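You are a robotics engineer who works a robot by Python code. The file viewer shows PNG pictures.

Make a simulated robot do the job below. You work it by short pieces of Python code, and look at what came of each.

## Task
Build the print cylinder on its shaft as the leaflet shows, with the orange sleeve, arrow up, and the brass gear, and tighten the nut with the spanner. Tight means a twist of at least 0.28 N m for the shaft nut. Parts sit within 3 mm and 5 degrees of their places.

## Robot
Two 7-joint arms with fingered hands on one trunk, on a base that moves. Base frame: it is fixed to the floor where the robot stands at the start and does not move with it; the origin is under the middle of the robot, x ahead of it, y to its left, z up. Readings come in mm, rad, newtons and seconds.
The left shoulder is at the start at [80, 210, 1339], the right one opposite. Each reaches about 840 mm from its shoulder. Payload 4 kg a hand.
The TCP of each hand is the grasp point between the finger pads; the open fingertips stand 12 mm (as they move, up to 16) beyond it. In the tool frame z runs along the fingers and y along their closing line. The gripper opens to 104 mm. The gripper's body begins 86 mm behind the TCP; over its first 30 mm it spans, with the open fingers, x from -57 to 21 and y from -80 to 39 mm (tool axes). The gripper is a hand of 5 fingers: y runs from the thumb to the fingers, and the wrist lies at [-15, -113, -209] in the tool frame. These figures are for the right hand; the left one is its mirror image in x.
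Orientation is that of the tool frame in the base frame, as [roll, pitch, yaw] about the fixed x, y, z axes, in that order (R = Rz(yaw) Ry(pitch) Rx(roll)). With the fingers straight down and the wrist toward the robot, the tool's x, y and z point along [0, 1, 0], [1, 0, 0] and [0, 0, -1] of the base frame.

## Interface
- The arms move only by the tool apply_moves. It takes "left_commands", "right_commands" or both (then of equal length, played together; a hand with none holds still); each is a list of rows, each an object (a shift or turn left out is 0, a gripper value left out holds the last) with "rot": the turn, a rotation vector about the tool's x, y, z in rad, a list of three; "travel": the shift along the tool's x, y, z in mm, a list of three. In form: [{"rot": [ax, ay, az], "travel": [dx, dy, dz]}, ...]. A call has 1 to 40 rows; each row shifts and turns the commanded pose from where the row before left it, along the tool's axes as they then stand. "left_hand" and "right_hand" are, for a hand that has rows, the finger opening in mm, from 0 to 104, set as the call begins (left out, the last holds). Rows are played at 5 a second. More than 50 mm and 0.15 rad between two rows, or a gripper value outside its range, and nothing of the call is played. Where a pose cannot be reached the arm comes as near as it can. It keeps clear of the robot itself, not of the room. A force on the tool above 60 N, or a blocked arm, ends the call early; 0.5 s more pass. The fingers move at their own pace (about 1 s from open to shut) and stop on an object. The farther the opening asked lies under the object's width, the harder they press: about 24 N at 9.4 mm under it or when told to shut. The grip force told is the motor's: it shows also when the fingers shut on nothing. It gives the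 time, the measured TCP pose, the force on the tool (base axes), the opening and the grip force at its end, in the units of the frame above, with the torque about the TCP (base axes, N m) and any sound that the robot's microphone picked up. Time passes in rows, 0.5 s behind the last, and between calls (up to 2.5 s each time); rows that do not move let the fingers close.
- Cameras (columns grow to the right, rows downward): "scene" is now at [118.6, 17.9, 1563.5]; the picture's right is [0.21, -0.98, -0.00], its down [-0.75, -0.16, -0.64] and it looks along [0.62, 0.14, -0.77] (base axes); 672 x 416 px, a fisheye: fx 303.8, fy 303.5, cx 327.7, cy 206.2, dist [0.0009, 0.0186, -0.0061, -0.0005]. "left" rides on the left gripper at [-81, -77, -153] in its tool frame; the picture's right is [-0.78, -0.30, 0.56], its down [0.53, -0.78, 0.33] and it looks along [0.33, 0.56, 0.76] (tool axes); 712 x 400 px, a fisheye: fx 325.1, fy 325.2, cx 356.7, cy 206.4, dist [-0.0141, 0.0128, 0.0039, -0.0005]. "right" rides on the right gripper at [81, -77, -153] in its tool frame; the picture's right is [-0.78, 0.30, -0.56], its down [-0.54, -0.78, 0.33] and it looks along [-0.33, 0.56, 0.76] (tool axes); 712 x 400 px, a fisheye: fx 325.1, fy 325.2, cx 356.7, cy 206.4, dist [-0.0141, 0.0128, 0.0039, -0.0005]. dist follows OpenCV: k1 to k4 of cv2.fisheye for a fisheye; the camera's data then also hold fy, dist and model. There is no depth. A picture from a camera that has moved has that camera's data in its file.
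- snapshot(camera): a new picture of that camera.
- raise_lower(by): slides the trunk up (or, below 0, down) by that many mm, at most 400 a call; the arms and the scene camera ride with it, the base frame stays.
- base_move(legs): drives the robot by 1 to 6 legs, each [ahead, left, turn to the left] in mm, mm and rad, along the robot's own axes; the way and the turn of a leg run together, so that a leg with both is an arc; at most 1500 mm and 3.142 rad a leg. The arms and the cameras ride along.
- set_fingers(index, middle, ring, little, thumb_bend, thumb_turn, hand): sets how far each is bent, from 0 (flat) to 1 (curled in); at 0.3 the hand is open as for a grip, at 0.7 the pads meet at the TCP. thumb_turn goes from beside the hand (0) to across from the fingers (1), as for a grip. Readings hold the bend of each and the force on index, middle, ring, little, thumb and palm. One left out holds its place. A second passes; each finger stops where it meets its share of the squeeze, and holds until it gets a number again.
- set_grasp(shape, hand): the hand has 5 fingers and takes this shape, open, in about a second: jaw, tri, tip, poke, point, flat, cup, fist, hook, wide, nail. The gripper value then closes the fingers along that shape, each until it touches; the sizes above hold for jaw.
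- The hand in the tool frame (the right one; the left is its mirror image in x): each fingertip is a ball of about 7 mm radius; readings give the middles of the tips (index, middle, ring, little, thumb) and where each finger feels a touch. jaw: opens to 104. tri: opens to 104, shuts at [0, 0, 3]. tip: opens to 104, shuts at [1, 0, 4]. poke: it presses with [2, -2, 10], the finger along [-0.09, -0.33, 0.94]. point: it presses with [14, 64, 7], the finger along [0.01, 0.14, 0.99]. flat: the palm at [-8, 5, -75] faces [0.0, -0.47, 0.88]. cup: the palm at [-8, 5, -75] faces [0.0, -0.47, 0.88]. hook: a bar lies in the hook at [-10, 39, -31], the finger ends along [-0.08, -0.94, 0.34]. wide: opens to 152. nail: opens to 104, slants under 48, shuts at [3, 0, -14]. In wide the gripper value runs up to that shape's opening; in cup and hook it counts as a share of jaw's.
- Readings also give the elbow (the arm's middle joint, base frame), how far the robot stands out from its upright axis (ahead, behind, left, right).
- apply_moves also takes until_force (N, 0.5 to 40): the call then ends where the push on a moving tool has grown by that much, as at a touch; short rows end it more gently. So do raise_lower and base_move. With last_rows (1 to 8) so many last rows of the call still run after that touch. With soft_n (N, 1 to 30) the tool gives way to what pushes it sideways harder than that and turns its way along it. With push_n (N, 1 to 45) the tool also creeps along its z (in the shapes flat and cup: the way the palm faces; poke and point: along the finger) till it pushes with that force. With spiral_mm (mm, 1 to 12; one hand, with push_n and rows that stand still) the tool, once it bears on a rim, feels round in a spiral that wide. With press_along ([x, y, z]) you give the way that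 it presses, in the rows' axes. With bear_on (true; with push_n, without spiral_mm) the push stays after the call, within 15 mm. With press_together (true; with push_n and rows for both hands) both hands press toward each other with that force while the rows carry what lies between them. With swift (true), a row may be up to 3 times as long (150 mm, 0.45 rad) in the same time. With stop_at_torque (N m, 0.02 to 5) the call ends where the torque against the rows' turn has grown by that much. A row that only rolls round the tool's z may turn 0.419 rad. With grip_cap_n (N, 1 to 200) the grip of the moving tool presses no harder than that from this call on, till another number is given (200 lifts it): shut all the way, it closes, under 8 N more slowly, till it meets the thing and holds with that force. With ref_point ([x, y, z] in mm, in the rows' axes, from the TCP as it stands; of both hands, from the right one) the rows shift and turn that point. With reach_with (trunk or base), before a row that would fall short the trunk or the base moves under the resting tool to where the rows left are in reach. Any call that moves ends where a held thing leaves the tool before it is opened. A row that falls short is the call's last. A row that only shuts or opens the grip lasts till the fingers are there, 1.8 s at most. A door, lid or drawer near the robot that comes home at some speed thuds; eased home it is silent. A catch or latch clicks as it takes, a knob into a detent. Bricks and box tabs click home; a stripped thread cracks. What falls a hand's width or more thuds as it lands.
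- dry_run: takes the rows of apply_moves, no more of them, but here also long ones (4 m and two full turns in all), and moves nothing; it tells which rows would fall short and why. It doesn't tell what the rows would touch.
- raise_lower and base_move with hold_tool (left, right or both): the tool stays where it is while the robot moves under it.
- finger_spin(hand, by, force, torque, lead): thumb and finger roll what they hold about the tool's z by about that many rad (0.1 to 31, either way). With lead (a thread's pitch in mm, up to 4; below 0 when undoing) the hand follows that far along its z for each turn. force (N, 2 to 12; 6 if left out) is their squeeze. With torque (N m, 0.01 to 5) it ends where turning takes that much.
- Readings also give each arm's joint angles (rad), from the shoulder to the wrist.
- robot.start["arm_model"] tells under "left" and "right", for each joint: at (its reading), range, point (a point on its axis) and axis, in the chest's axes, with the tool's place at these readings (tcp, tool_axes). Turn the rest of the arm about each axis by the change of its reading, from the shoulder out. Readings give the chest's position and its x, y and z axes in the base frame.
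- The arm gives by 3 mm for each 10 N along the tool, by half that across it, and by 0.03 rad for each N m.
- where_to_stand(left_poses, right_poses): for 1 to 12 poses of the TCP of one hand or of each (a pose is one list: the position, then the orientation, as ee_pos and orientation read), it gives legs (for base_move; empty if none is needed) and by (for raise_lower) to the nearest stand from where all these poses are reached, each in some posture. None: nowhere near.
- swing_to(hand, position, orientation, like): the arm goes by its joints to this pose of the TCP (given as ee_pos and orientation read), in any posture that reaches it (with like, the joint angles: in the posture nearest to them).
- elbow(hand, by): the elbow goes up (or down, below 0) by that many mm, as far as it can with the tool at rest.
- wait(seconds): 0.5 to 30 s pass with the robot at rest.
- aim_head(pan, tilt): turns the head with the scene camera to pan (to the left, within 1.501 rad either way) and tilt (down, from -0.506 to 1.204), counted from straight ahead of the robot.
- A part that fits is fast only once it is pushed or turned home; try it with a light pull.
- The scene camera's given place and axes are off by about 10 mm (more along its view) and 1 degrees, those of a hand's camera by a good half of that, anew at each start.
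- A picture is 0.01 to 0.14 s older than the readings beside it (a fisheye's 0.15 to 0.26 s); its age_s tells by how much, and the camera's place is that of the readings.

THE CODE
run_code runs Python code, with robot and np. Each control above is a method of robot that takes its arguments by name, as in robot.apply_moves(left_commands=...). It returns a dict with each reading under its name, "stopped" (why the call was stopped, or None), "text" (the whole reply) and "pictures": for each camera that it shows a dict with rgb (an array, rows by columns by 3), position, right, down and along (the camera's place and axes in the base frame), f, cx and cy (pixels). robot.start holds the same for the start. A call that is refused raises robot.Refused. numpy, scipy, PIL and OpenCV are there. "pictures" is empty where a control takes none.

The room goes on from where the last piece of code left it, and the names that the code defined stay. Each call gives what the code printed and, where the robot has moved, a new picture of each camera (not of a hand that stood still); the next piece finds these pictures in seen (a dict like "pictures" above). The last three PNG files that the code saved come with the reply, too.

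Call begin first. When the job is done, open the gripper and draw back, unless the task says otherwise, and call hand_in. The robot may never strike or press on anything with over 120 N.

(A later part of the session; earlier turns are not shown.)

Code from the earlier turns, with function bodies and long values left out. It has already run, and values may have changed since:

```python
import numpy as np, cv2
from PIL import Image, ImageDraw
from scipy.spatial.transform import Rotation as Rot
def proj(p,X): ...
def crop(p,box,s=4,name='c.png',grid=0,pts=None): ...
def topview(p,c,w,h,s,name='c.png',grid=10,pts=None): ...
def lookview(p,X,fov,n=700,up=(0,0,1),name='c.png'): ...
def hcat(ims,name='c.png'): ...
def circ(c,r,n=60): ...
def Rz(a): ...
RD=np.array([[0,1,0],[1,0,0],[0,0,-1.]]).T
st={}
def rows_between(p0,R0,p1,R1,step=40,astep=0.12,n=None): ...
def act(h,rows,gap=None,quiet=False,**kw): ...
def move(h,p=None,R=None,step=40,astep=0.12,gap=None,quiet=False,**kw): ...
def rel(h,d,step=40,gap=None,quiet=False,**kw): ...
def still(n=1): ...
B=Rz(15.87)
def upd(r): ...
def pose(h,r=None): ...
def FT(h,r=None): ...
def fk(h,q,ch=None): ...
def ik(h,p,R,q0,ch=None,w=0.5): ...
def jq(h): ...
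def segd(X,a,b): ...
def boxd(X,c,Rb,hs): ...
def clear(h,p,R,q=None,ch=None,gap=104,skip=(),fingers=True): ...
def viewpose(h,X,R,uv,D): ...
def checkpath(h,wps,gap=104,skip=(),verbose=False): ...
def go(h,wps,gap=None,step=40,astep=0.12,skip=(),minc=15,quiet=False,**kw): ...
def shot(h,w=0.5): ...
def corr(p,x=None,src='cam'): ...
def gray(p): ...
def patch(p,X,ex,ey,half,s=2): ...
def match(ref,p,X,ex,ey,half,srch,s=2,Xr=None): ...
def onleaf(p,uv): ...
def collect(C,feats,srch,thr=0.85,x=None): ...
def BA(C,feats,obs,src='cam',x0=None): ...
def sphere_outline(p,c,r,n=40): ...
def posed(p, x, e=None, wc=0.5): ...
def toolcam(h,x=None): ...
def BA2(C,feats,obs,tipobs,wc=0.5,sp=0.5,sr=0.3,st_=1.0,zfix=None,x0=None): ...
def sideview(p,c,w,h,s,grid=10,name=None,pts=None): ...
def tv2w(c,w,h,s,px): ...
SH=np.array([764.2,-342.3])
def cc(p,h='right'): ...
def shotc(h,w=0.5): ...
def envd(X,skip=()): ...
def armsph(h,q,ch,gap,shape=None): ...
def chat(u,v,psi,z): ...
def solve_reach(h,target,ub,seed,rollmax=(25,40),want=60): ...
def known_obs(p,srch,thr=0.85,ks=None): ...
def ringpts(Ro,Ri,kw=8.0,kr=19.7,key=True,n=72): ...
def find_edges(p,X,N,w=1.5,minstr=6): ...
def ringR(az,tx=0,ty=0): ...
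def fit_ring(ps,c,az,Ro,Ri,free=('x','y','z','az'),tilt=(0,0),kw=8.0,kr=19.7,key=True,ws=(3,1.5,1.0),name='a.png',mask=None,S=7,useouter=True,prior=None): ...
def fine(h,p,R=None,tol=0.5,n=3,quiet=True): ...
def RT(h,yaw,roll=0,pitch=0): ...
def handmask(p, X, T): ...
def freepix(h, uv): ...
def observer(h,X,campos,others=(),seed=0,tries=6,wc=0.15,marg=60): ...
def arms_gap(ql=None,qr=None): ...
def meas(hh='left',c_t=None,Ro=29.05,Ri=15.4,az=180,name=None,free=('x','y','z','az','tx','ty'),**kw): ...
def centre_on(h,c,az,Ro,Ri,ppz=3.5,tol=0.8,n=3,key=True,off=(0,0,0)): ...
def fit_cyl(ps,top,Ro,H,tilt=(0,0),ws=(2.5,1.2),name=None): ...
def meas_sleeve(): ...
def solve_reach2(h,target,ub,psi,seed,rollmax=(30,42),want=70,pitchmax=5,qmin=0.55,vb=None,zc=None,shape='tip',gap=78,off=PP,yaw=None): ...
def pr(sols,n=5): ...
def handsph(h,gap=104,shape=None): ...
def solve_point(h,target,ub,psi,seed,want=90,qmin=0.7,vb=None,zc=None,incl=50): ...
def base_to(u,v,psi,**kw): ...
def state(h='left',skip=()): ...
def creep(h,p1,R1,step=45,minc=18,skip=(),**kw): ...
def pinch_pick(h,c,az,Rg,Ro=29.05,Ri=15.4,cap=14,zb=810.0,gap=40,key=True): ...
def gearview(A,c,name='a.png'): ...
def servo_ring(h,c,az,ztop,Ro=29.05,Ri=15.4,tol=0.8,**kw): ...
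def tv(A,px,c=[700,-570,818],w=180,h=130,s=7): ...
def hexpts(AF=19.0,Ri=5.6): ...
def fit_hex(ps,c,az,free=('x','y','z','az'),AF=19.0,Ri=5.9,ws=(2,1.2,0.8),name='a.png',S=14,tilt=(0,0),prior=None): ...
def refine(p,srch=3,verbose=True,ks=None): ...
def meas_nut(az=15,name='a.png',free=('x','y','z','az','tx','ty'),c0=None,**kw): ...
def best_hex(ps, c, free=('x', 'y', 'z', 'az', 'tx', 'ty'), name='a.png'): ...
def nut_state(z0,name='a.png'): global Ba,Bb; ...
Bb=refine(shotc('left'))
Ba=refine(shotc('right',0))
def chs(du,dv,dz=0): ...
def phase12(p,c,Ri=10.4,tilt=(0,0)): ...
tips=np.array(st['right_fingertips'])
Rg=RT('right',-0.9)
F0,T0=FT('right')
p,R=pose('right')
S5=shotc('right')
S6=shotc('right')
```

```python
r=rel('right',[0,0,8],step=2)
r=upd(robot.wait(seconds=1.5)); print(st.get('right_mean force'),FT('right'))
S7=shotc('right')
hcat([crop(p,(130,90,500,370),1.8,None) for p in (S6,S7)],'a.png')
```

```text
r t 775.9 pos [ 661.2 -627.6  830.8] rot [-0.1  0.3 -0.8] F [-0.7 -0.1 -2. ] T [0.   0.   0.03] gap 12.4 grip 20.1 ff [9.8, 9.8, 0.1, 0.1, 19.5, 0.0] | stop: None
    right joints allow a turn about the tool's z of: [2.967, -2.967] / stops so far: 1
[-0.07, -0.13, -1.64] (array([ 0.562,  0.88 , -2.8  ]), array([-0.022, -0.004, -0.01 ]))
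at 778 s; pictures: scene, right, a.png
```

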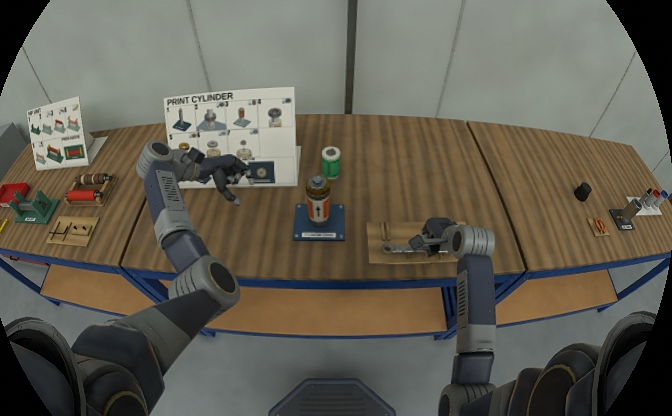

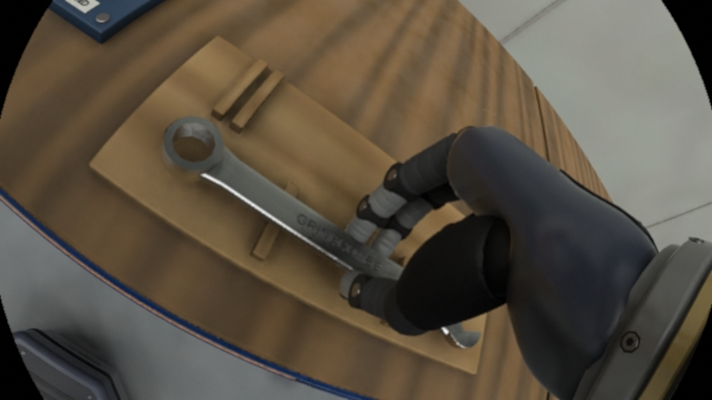

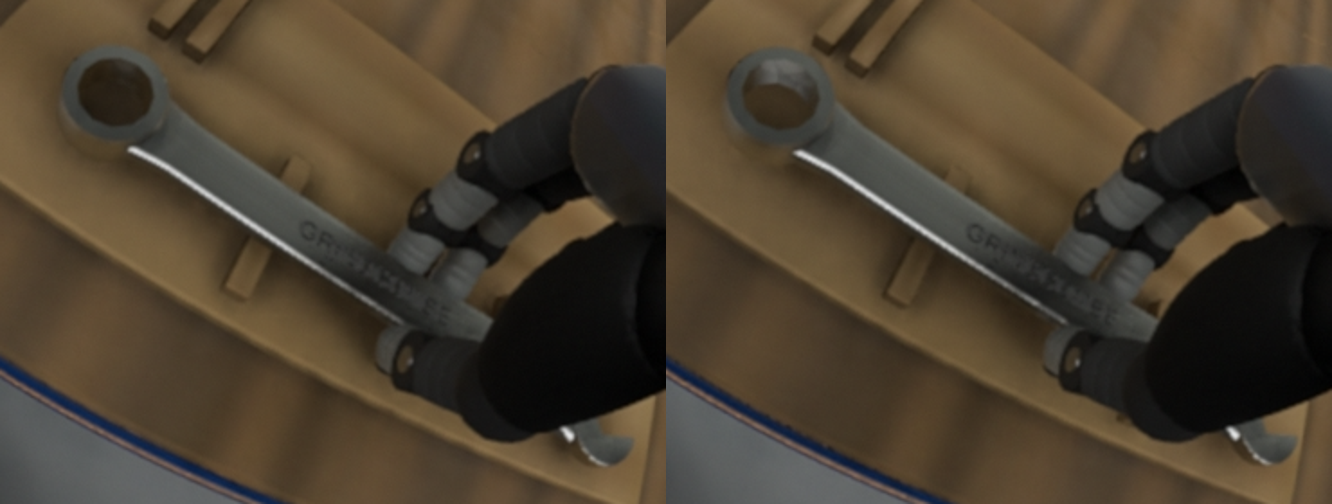

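```python
c6,_,par=fit_ring([S6],[664.5,-520.5,826],0,14.7,10.4,free=('x','y','z'),key=False,S=9,name=None)
c6,_,par=fit_ring([S6],[c6[0],c6[1],826],0,14.7,10.4,free=('x','y'),key=False,S=9,name=None)
a,b=S6['tcpf']; RINGT=b.T@(c6-a); print(c6,a,RINGT,phase12(S6,c6))
RSP=b.copy()   # tool orientation at which the spanner was level
print(np.degrees(Rot.from_matrix(RSP@RD.T).as_euler('xyz')), np.degrees(np.arctan2(*(c6-a)[[0,1]])))
Rn=Rz(2)@RSP
pt=np.array([*SH,1012.])-Rn@RINGT; print(pt)
r=go('right',[([662,-627,900],None),([690,-590,1012],Rn),(pt,Rn)],step=20,skip=('table',)); state('right'); print(arms_gap())
```

```text
ring {'x': 665.06, 'y': -520.82, 'z': 824.96} n 138 med 0.1
ring {'x': 664.46, 'y': -521.06} n 139 med 0.11
[ 664.456 -521.061  826.   ] [ 661.902 -628.414  821.076] [107.378   0.956  -4.937] (np.float64(-1.73), np.float64(0.108))
[-0.005  0.277 -0.84 ] 1.362627294783376
[ 765.395 -449.677 1007.076]
r t 782.2 pos [ 765.3 -450.8 1007.8] rot [0.4 0.1 1. ] F [-0.1 -0.2 -2.1] T [-0.    0.03 -0.02] gap 12.4 grip 19.9 ff [10.3, 9.2, 0.0, 0.0, 19.4, 0.0] | stop: None
    right joints allow a turn about the tool's z of: [1.745, -1.92] / stops so far: 1
   q [-0.07  0.75 -0.33  1.4   0.   -1.5   0.38] elbow [ 430. -585. 1051.] wrist [ 648. -466. 1218.] chest z 1281 {'table': 232, 'wall': 466, 'leaflet': 248, 'strut': 301, 'shaft': 86, 'stack': 81, 'green': 189}
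186.0
at 782 s; pictures: scene, right
```

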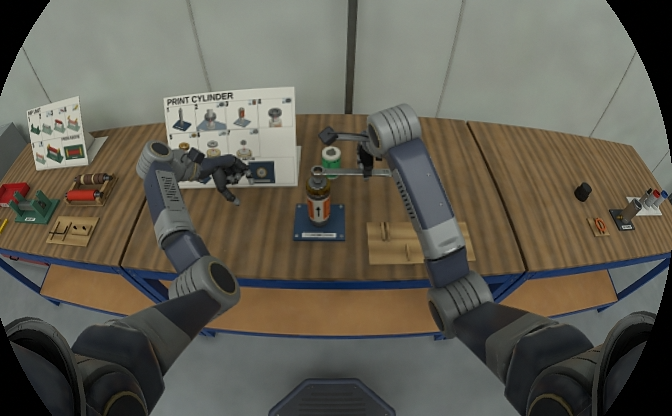

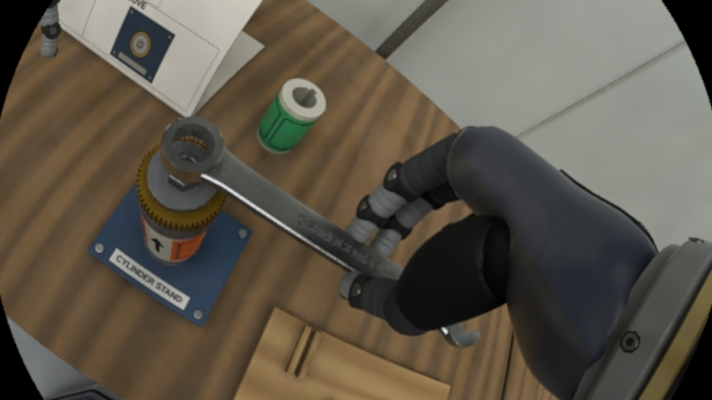

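```python
def ringnow(name='a.png',z=None):
    global Ba,Bb
    Bb=refine(shotc('left')); Ba=refine(shotc('right',0))
    a,b=Ba['tcpf']; c0=a+b@RINGT
    c,_,par=fit_ring([Ba,Bb],c0,0,14.7,10.4,free=('x','y','z'),key=False,S=10,name=name,ws=(2,1.2,0.8))
    print('pred',c0.round(2),'ring',c.round(2),'tool',(b.T@(c-a)).round(2),'phase',phase12(Ba,c),phase12(Bb,c))
    return c
c=ringnow(); print(Bb['position'])
hcat([lookview(Bb,[*SH,990],90,600,name=None),lookview(Ba,[*SH,990],90,600,name=None)],'b.png')
```

```text
refine n 6 e [ 0.61 -0.46  0.5  -0.09 -0.22 -0.07] px 0.14
refine n 10 e [ 0.25 -0.07 -0.49 -0.   -0.01 -0.12] px 0.22
ring {'x': 763.93, 'y': -343.23, 'z': 1011.39} n 174 med 0.23
pred [ 764.82 -342.99 1011.63] ring [ 763.93 -343.23 1011.39] tool [107.16   0.06  -4.69] phase (np.float64(-1.82), np.float64(0.111)) (np.float64(-2.1), np.float64(0.026))
[ 683.977 -125.426 1109.707]
at 783 s; pictures: scene, a.png, b.png
```

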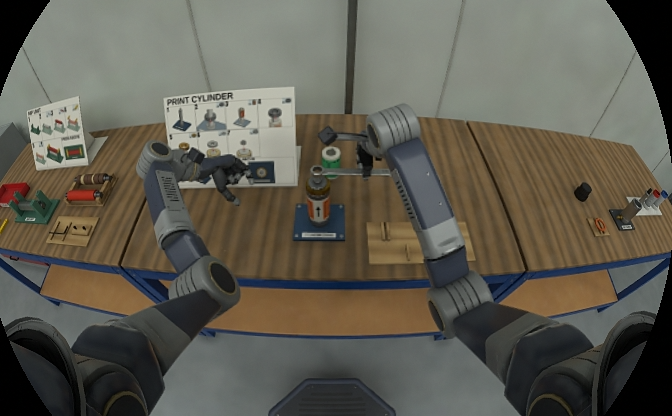

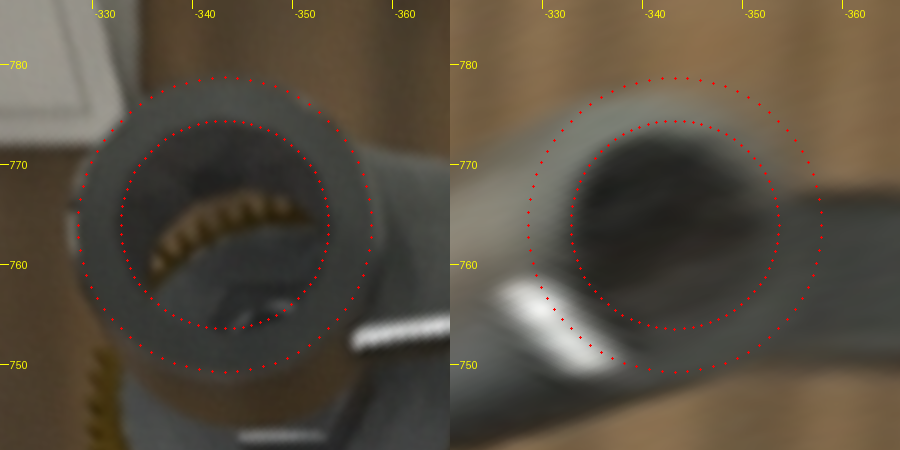

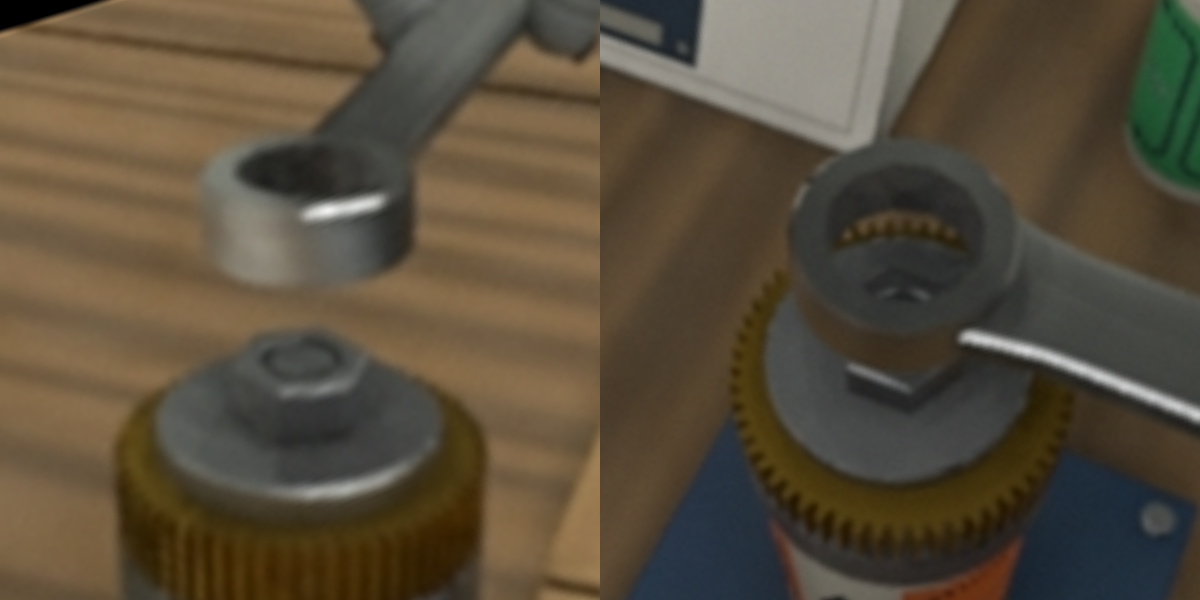

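```python
cn,azn,par=fit_hex([Bb],[764.15,-342.5,979.6],1.3,free=('az','x','y'),name='c.png',ws=(1,0.8),prior={'x':(SH[0],0.3),'y':(SH[1],0.3)},S=11)
a=topview(Ba,[*SH,979.6],44,44,11,None,pts=np.array([*SH,979.6])+hexpts(19,0)[0]@Rz(1.3).T); b=topview(Ba,[*SH,969.2],50,50,11,None,pts=np.vstack([np.array([*SH,969.2])+hexpts(19,0)[0]@Rz(1.3).T,circ([*SH,969.2],22)]))
hcat([a,b,Image.open('c.png')],'c.png')
RINGT=np.array([107.25,0.5,-4.8])
Rn=Rz(3.2)@RSP
NUT=np.array([764.2,-342.5])
p,R=pose('right')
pt=np.array([*NUT,996.5])-Rn@RINGT
r=move('right',pt,Rn,step=5)
c=ringnow()
hcat([lookview(Bb,[*SH,985],70,600,name=None),lookview(Ba,[*SH,985],70,600,name=None)],'b.png')
```

```text
hex {'az': 5.83, 'x': 763.85, 'y': -342.28} n 62 med 0.18
r t 783.6 pos [ 768.9 -450.5  990.5] rot [-0.2  0.2  2.1] F [ 0.3  0.1 -1.2] T [-0.01  0.04  0.01] gap 12.4 grip 20.1 ff [10.3, 9.2, 0.1, 0.1, 19.4, 0.1] | stop: None
    right joints allow a turn about the tool's z of: [1.745, -1.92] / stops so far: 1
refine n 6 e [ 0.76 -0.18  0.45 -0.06 -0.25 -0.08] px 0.15
refine n 9 e [ 0.58  0.38 -0.22  0.08 -0.03 -0.06] px 0.13
ring {'x': 764.75, 'y': -342.83, 'z': 995.49} n 189 med 0.21
pred [ 765.6  -342.69  995.17] ring [ 764.75 -342.83  995.49] tool [107.14  -0.36  -5.12] phase (np.float64(1.99), np.float64(0.085)) (np.float64(0.63), np.float64(0.065))
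at 784 s; pictures: scene, right, c.png, a.png, b.png
```

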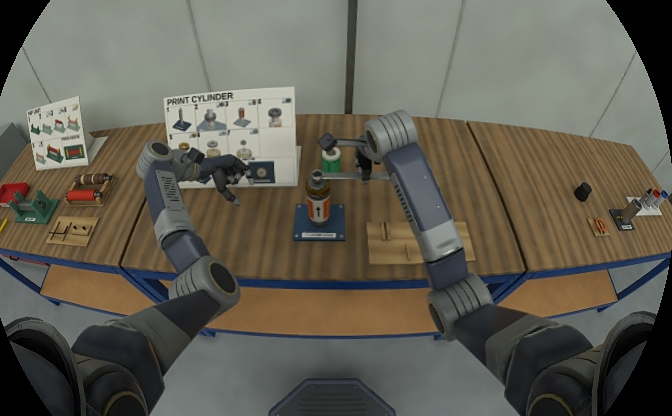

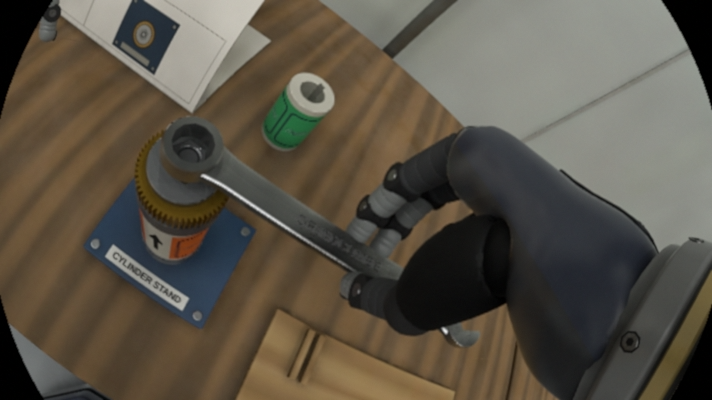

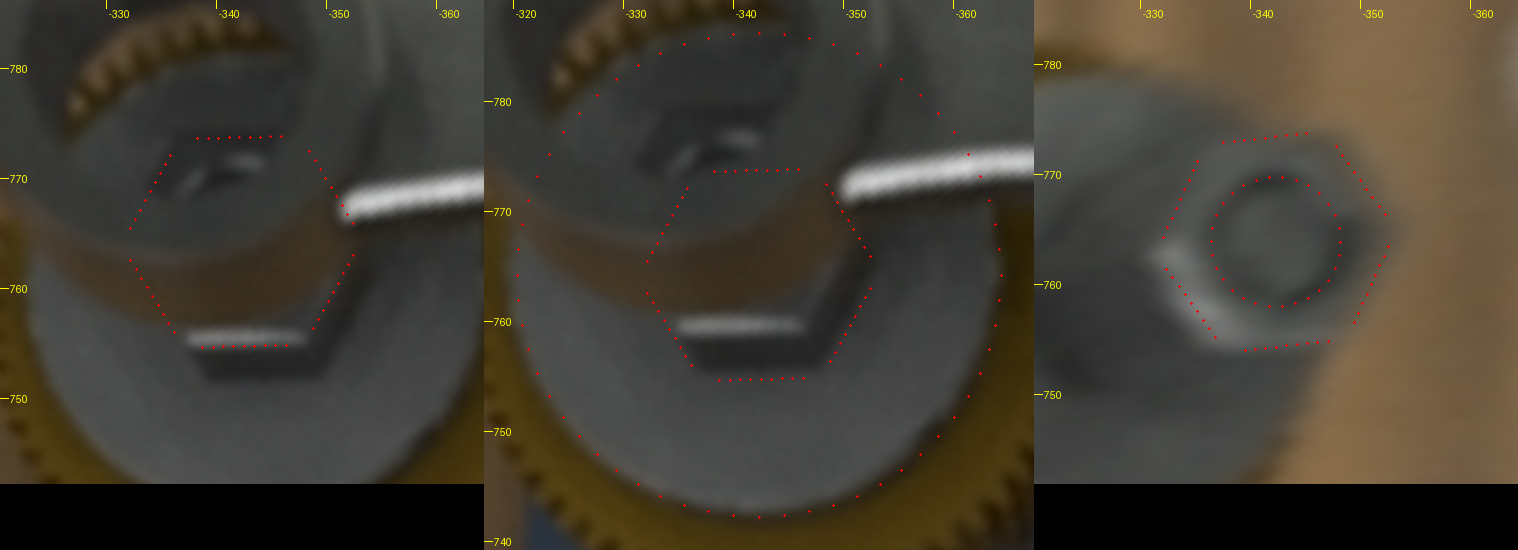

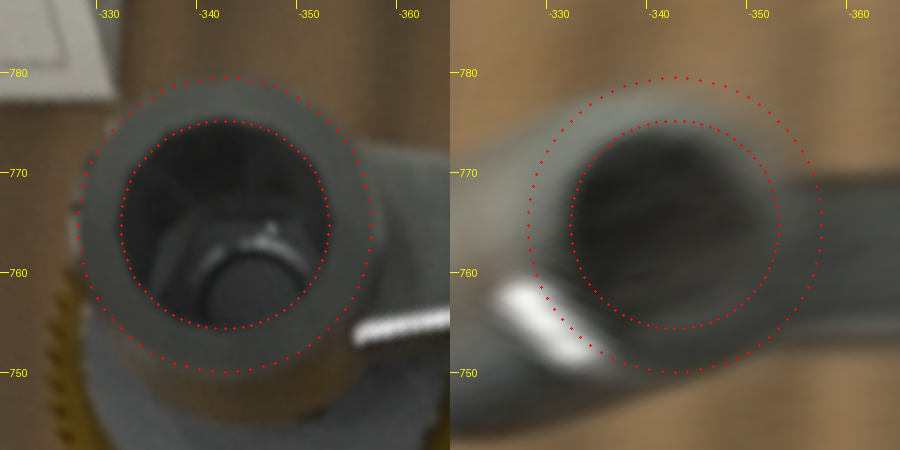

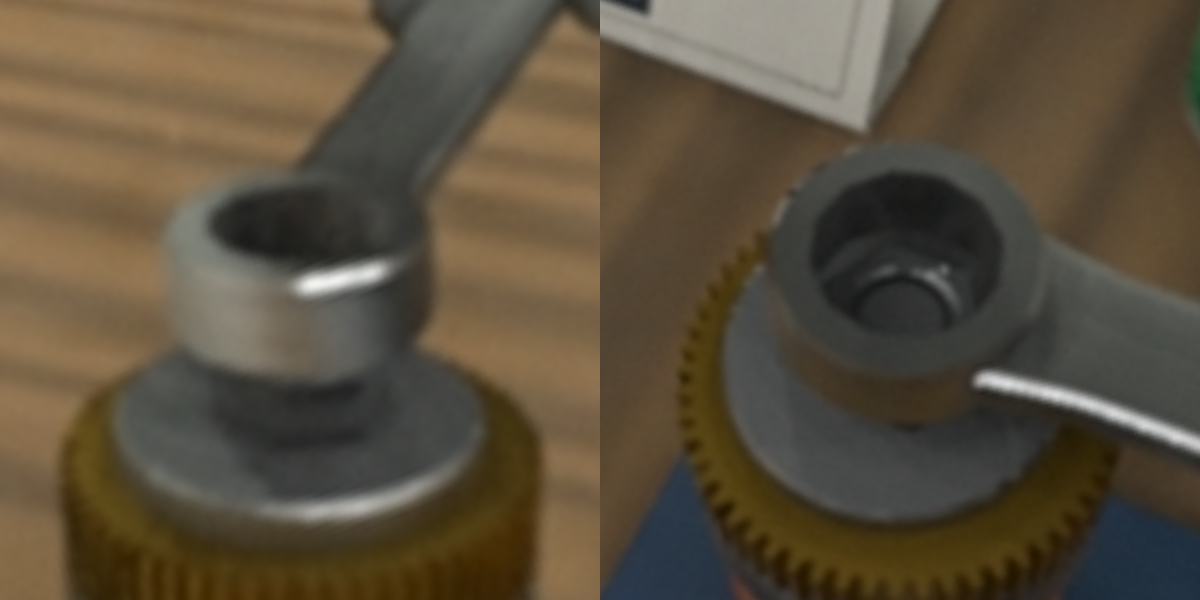

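```python
r=rel('right',[0,0.4,-11],step=1,until_force=1.5)
r=upd(robot.wait(seconds=1)); print(st.get('right_mean force'),FT('right'))
def ringnow2(z,name='a.png'):
    global Ba,Bb
    Bb=refine(shotc('left'),verbose=False); Ba=refine(shotc('right',0),verbose=False)
    a,b=Ba['tcpf']; c0=a+b@RINGT
    uv=proj(Ba,c0)[0]
    c,_,par=fit_ring([Ba,Bb],c0,0,14.7,10.4,free=('x','y','z'),key=False,S=10,name=name,ws=(3,2,1.2,0.8))
    print('pred',c0.round(2),'ring',c.round(2),'tool',(b.T@(c-a)).round(2))
    hcat([lookview(Bb,[*SH,978],70,600,name=None),lookview(Ba,[*SH,978],70,600,name=None)],'b.png')
    return c
c=ringnow2(0)
```

```text
r t 786.8 pos [ 768.9 -450.   981.2] rot [-0.2  0.2  2.1] F [ 0.2 -0.3 -1.8] T [-0.02  0.06  0.  ] gap 12.3 grip 19.9 ff [10.4, 9.1, 0.0, 0.1, 19.5, 0.0] | stop: None
    right joints allow a turn about the tool's z of: [1.745, -1.92] / stops so far: 1
[0.47, -0.72, -1.55] (array([ 0.235, -1.002, -2.3  ]), array([ 0.015,  0.017, -0.01 ]))
ring {'x': 765.71, 'y': -342.2, 'z': 985.22} n 189 med 0.28
pred [ 766.54 -342.55  985.19] ring [ 765.71 -342.2   985.22] tool [107.63  -0.32  -4.83]
at 788 s; pictures: scene, right, a.png, b.png
```

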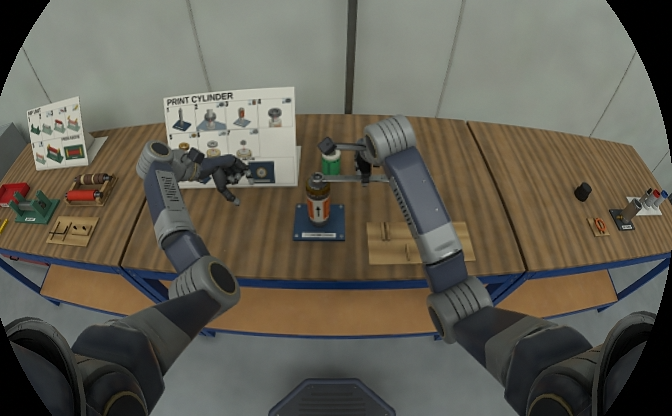

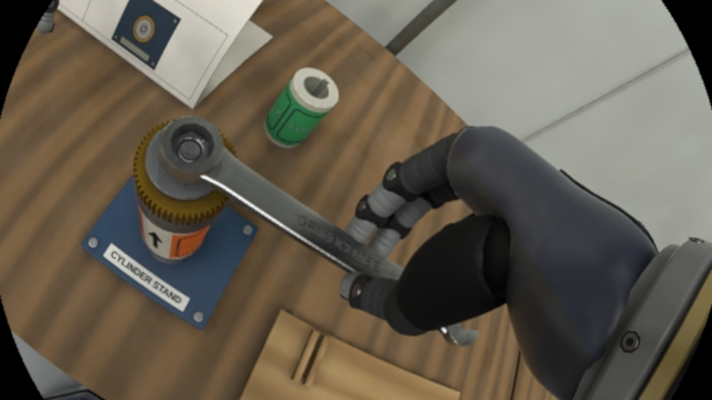

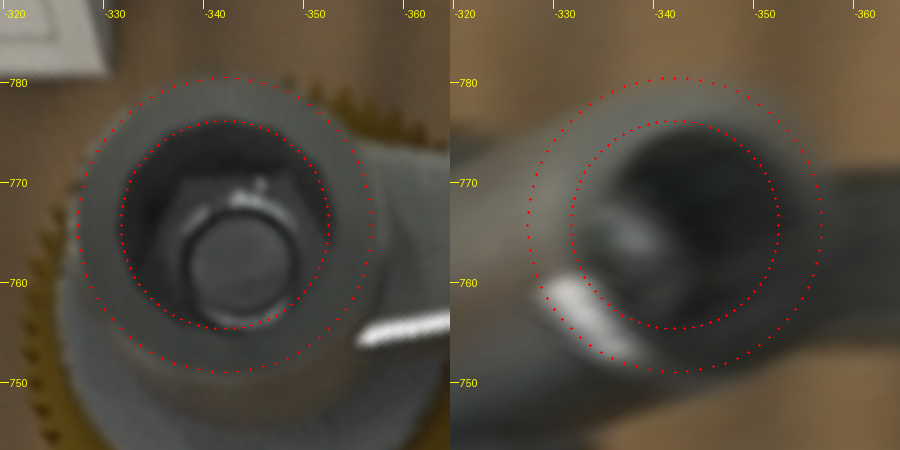

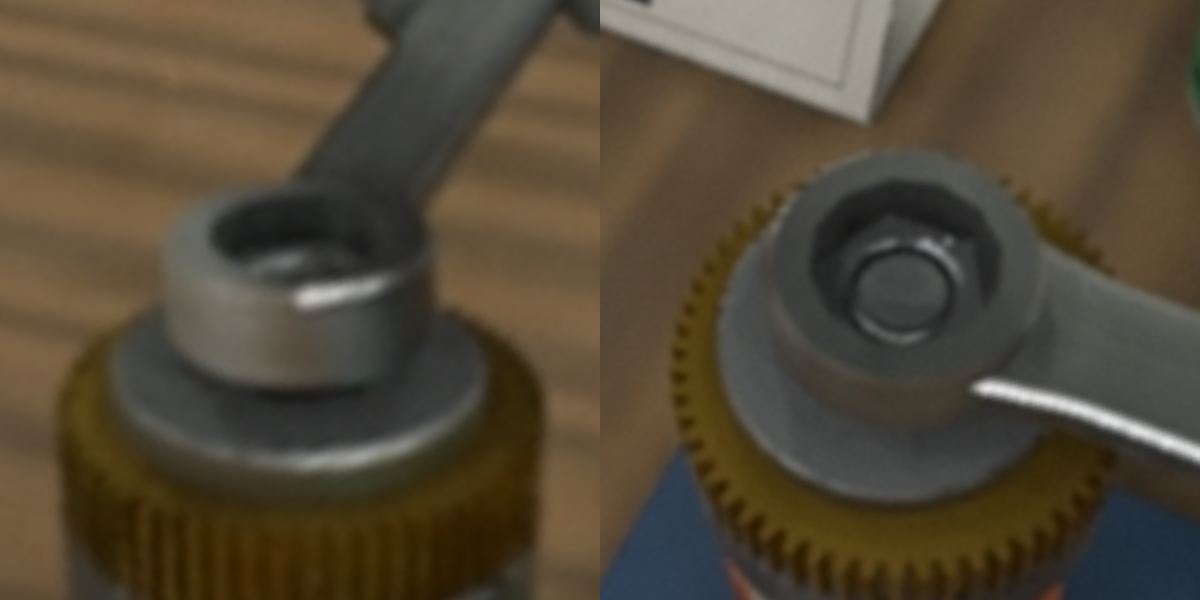

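```python
def twist(n=4):
    Fs=[];Ts=[]
    for i in range(n):
        r=upd(robot.wait(seconds=0.5)); Fs.append(B.T@np.array(r['right_mean force'])); Ts.append(FT('right')[1])
    F=np.mean(Fs,0); T=np.mean(Ts,0); p,R=pose('right'); rr=(p-np.array([*NUT,p[2]]))/1000
    tau=T[2]+np.cross(rr,F)[2]
    print('yaw %.1f az %.1f'%(np.degrees(Rot.from_matrix(R@RD.T).as_euler('xyz'))[2],np.degrees(np.arctan2(rr[1],rr[0]))),'pos',p.round(1),'F',F.round(2),'T',T.round(3),'TWIST %.3f'%tau,'ff',st['right_finger forces'])
    return tau,F,T
def turn(deg,n=None,dz=0,dr=0,**kw):
    # turn the hand about the shaft axis by deg (below 0: clockwise from above)
    p,R=pose('right'); n=n or max(1,int(np.ceil(abs(deg)/1.0))); c=np.array([*NUT,p[2]]); rows=[]; p0,R0=p,R
    for i in range(1,n+1):
        Q=Rz(deg*i/n); d=Q@(p-c); d=d*(1+dr*i/n/np.linalg.norm(d)); p1=c+d+[0,0,dz*i/n]; R1=Q@R
        rows+=rows_between(p0,R0,p1,R1,n=1); p0,R0=p1,R1
    return act('right',rows,None,True,**kw)
r=rel('right',[-0.3,-0.3,-2],step=0.7,until_force=2)
twist()
for i in range(2):
    r=turn(-3); 
    if r['stopped']: print(r['stopped'])
    tau,F,T=twist()
    if tau>0.3: break
c=ringnow2(0)
```

```text
r t 790.4 pos [ 767.9 -451.   979.3] rot [-0.2  0.2  2.1] F [-1.3  2.3 -1.1] T [0.02 0.02 0.01] gap 12.1 grip 20.3 ff [10.6, 9.1, 0.0, 0.0, 19.6, 0.1] | stop: stopped in row 3 (right hand): the force on the tool changed by as much as was asked; the commanded pose now lies on the row's line, as far along as the tool got
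    right joints allow a turn about the tool's z of: [1.745, -1.92] / stops so far: 1 / stopped in row 3 (right hand): the force on the tool changed by as much as was asked; the commanded pose now lies on the row's line, as far along as the tool got
yaw 2.1 az -88.0 pos [ 768.  -451.1  979.4] F [-0.16  2.07 -1.32] T [ 0.056 -0.003 -0.008] TWIST -0.017 ff [10.5, 9.2, 0.1, 0.0, 19.7, 0.1]
yaw -0.6 az -90.3 pos [ 763.6 -450.5  979. ] F [ 1.57  0.05 -0.91] T [ 0.03  -0.042 -0.02 ] TWIST 0.150 ff [11.3, 9.6, 0.1, 0.0, 19.2, 0.1]
yaw -3.5 az -93.4 pos [ 757.8 -450.8  978.5] F [ 3.06  0.55 -1.06] T [ 0.011 -0.063  0.015] TWIST 0.343 ff [11.6, 10.6, 0.0, 0.0, 19.5, 0.0]
ring {'x': 765.68, 'y': -342.11, 'z': 985.15} n 179 med 0.27
pred [ 765.73 -343.66  983.25] ring [ 765.68 -342.11  985.15] tool [108.79   0.36  -6.7 ]
at 799 s; pictures: scene, right, a.png, b.png
```

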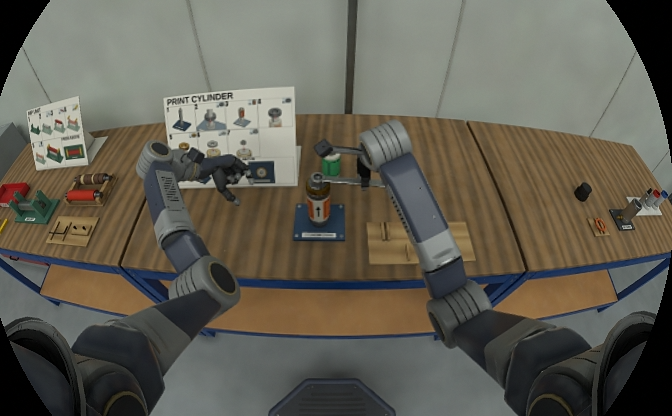

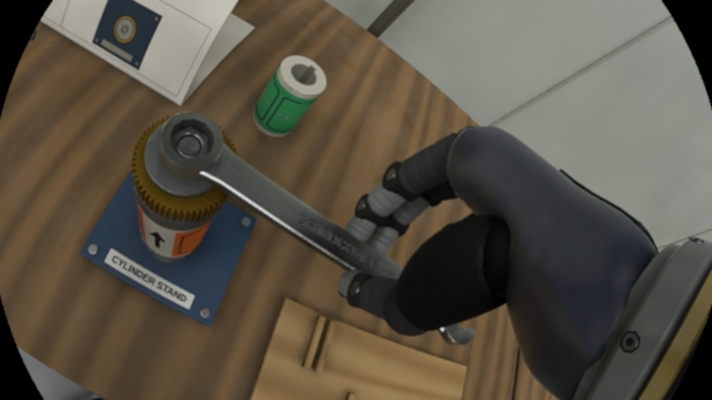

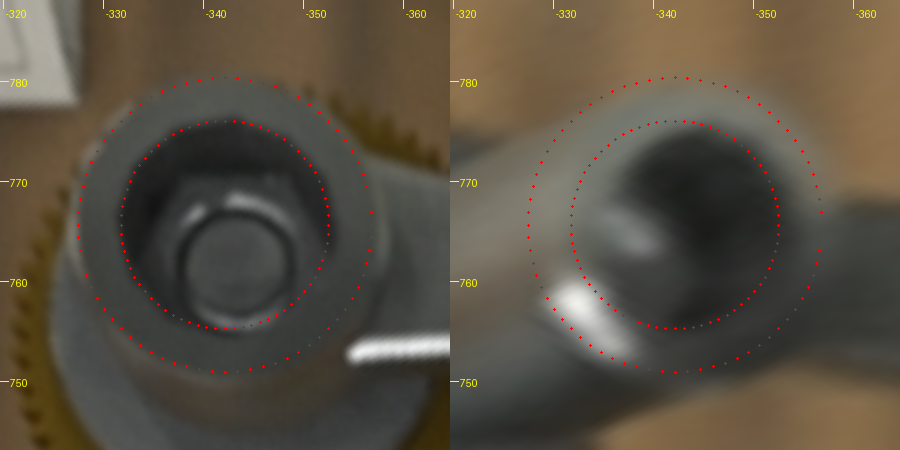

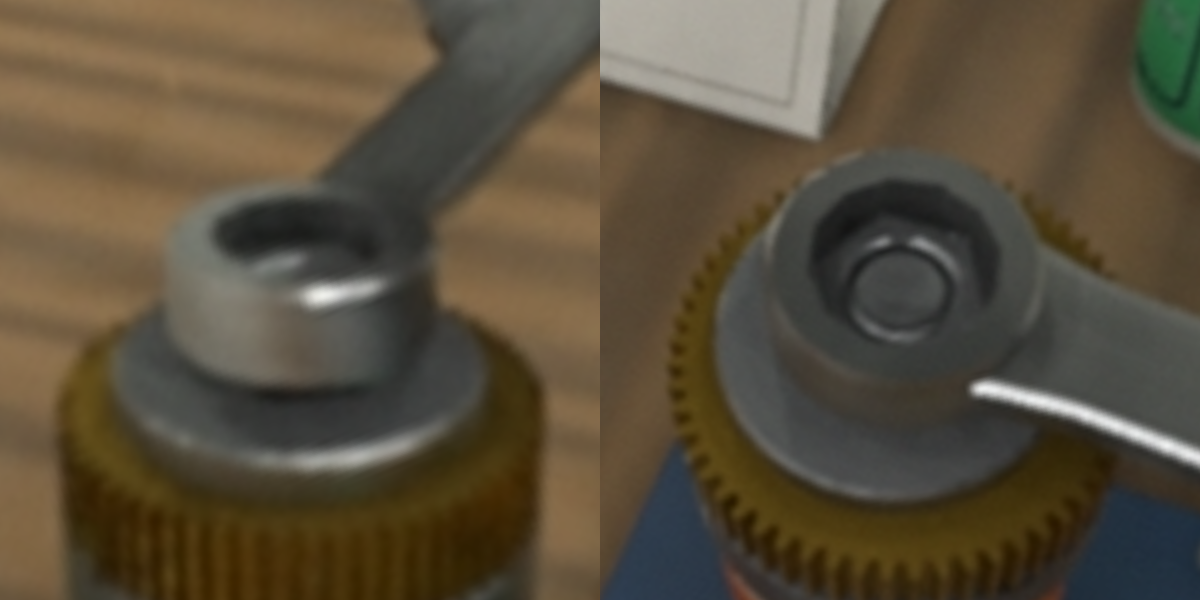

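```python
N1=Ba
for i in range(2):
    r=turn(-2)
    if r['stopped']: print(r['stopped'])
    tau,F,T=twist()
    if tau>0.45: break
c=ringnow2(0,None); N2=Ba
def stretch(im):
    a=np.array(im).astype(float); return Image.fromarray(np.clip((a-20)*3,0,255).astype(np.uint8))
hcat([stretch(topview(p,[764.5,-342.3,979.6],40,40,15,None,grid=0)) for p in (N1,N2)],'a.png')
```

```text
yaw -5.5 az -94.7 pos [ 755.4 -450.5  979.4] F [ 3.29  0.85 -1.24] T [ 0.006 -0.069  0.035] TWIST 0.383 ff [11.0, 10.5, 0.0, 0.1, 18.3, 0.1]
yaw -7.8 az -96.9 pos [ 751.2 -449.9  979.7] F [ 3.44  1.31 -1.1 ] T [ 0.025 -0.049  0.05 ] TWIST 0.402 ff [11.2, 10.4, 0.0, 0.0, 18.3, 0.0]
ring {'x': 765.52, 'y': -342.26, 'z': 985.45} n 178 med 0.21
pred [ 766.29 -343.8   983.22] ring [ 765.52 -342.26  985.45] tool [108.65  -0.47  -7.04]
at 805 s; pictures: scene, right, b.png, a.png
```

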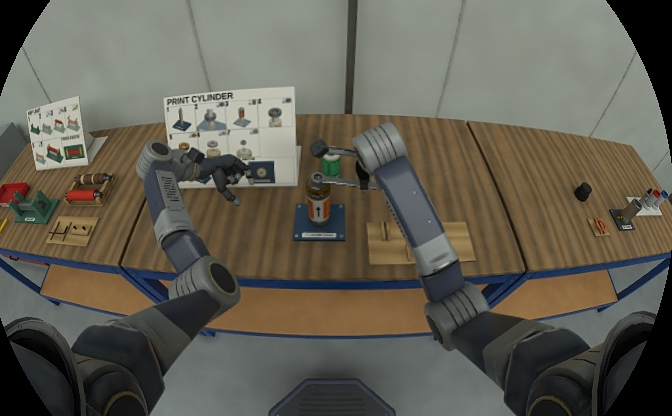

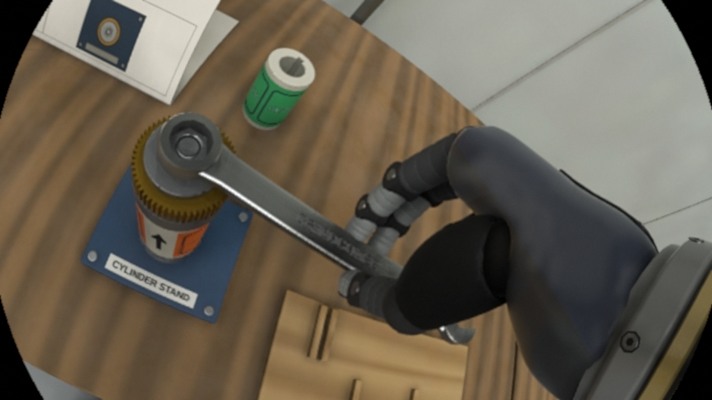

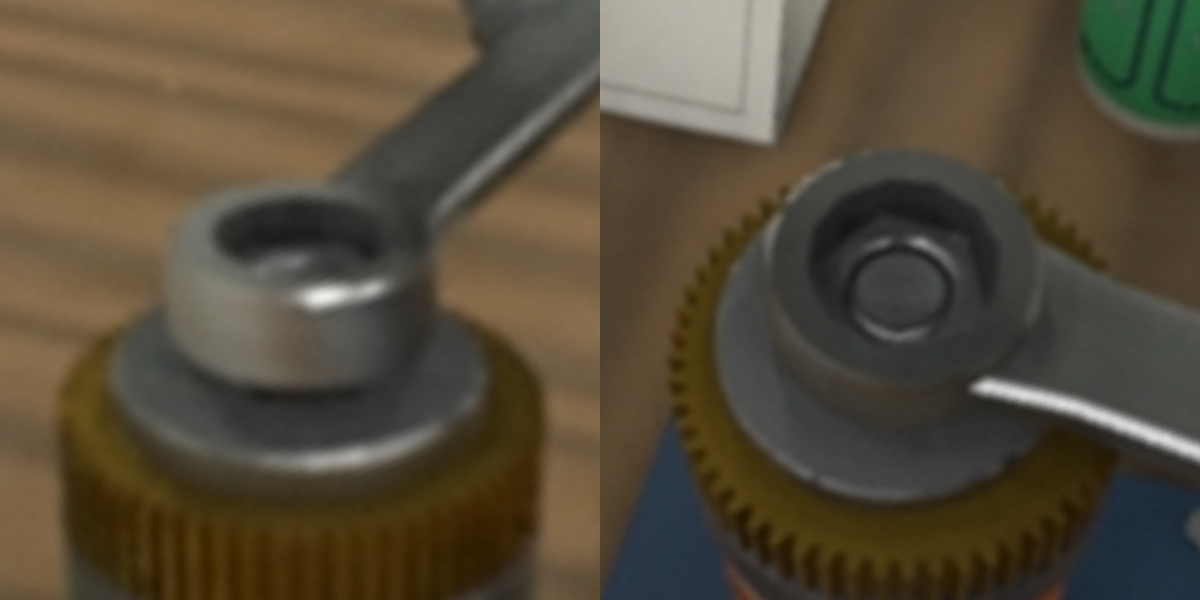

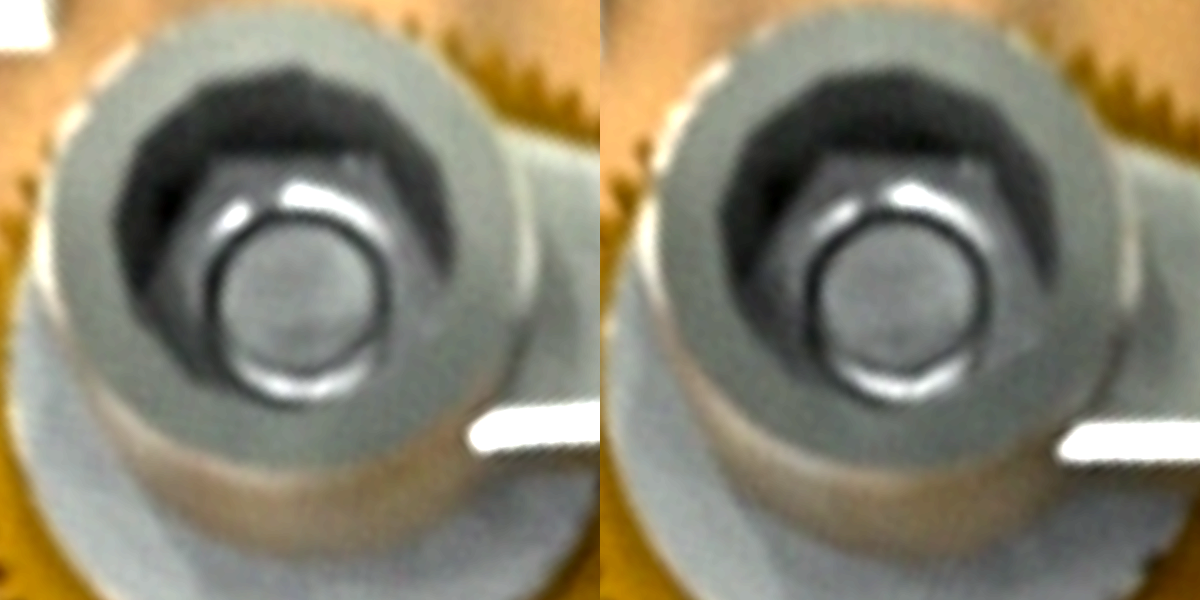

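```python
LOG=[]
def step(deg,n=3):
    p,R=pose('right'); e=np.r_[p[:2]-NUT,0]; e/=np.linalg.norm(e)
    Fr=LOG[-1][2]@e if LOG else 0
    r=turn(deg,dr=float(np.clip(0.35*Fr,-1,1)),dz=float(np.clip(0.5*(979.5-p[2]),-1,1)))
    if r['stopped']: print('STOP',r['stopped'])
    if 'sound' in r['text'] or 'crack' in r['text']: print(r['text'])
    tau,F,T=twist(n); p,R=pose('right')
    LOG.append((np.degrees(np.arctan2(p[1]-NUT[1],p[0]-NUT[0])),tau,F)); return tau,r
for i in range(7):
    tau,r=step(3)
    if r['stopped'] or abs(tau)>0.6: break
c=ringnow2(0,None); N3=Ba
hcat([stretch(topview(p,[764.5,-342.3,979.6],40,40,15,None,grid=0)) for p in (N2,N3)],'a.png')
```

```text
yaw -4.9 az -94.5 pos [ 755.6 -451.3  978.6] F [-0.26  1.22 -1.43] T [ 0.035 -0.01   0.02 ] TWIST -0.018 ff [10.2, 9.1, 0.1, 0.1, 19.6, 0.1]
yaw -2.0 az -92.3 pos [ 759.8 -450.4  980. ] F [-1.7  -2.34 -1.02] T [ 0.    -0.011  0.017] TWIST -0.157 ff [10.0, 9.0, 0.0, 0.1, 20.5, 0.0]
yaw 1.2 az -89.1 pos [ 766.  -451.7  978.6] F [-2.    1.31 -0.86] T [-0.001  0.007  0.003] TWIST -0.212 ff [9.7, 9.0, 0.1, 0.0, 20.5, 0.1]
yaw 3.7 az -85.9 pos [ 772.  -451.   979.1] F [-2.33 -0.91 -0.59] T [0.005 0.019 0.003] TWIST -0.256 ff [9.4, 9.2, 0.0, 0.1, 20.6, 0.1]
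yaw 6.9 az -83.5 pos [ 776.4 -450.   979.8] F [-2.37 -1.07 -1.07] T [0.006 0.009 0.003] TWIST -0.264 ff [9.6, 9.1, 0.1, 0.0, 20.8, 0.0]
yaw 10.2 az -80.5 pos [ 782.2 -449.8  979.5] F [-2.39  0.98 -0.97] T [-0.     0.011  0.003] TWIST -0.236 ff [9.9, 9.5, 0.0, 0.0, 21.5, 0.0]
yaw 13.1 az -77.0 pos [ 788.6 -448.5  980.8] F [-2.12 -0.98 -1.39] T [ 0.023 -0.017  0.02 ] TWIST -0.229 ff [8.5, 10.3, 0.1, 0.0, 20.7, 0.0]
ring {'x': 765.29, 'y': -341.71, 'z': 985.11} n 183 med 0.27
pred [ 765.28 -343.19  983.65] ring [ 765.29 -341.71  985.11] tool [108.68   0.85  -6.27]
at 823 s; pictures: scene, right, b.png, a.png
```

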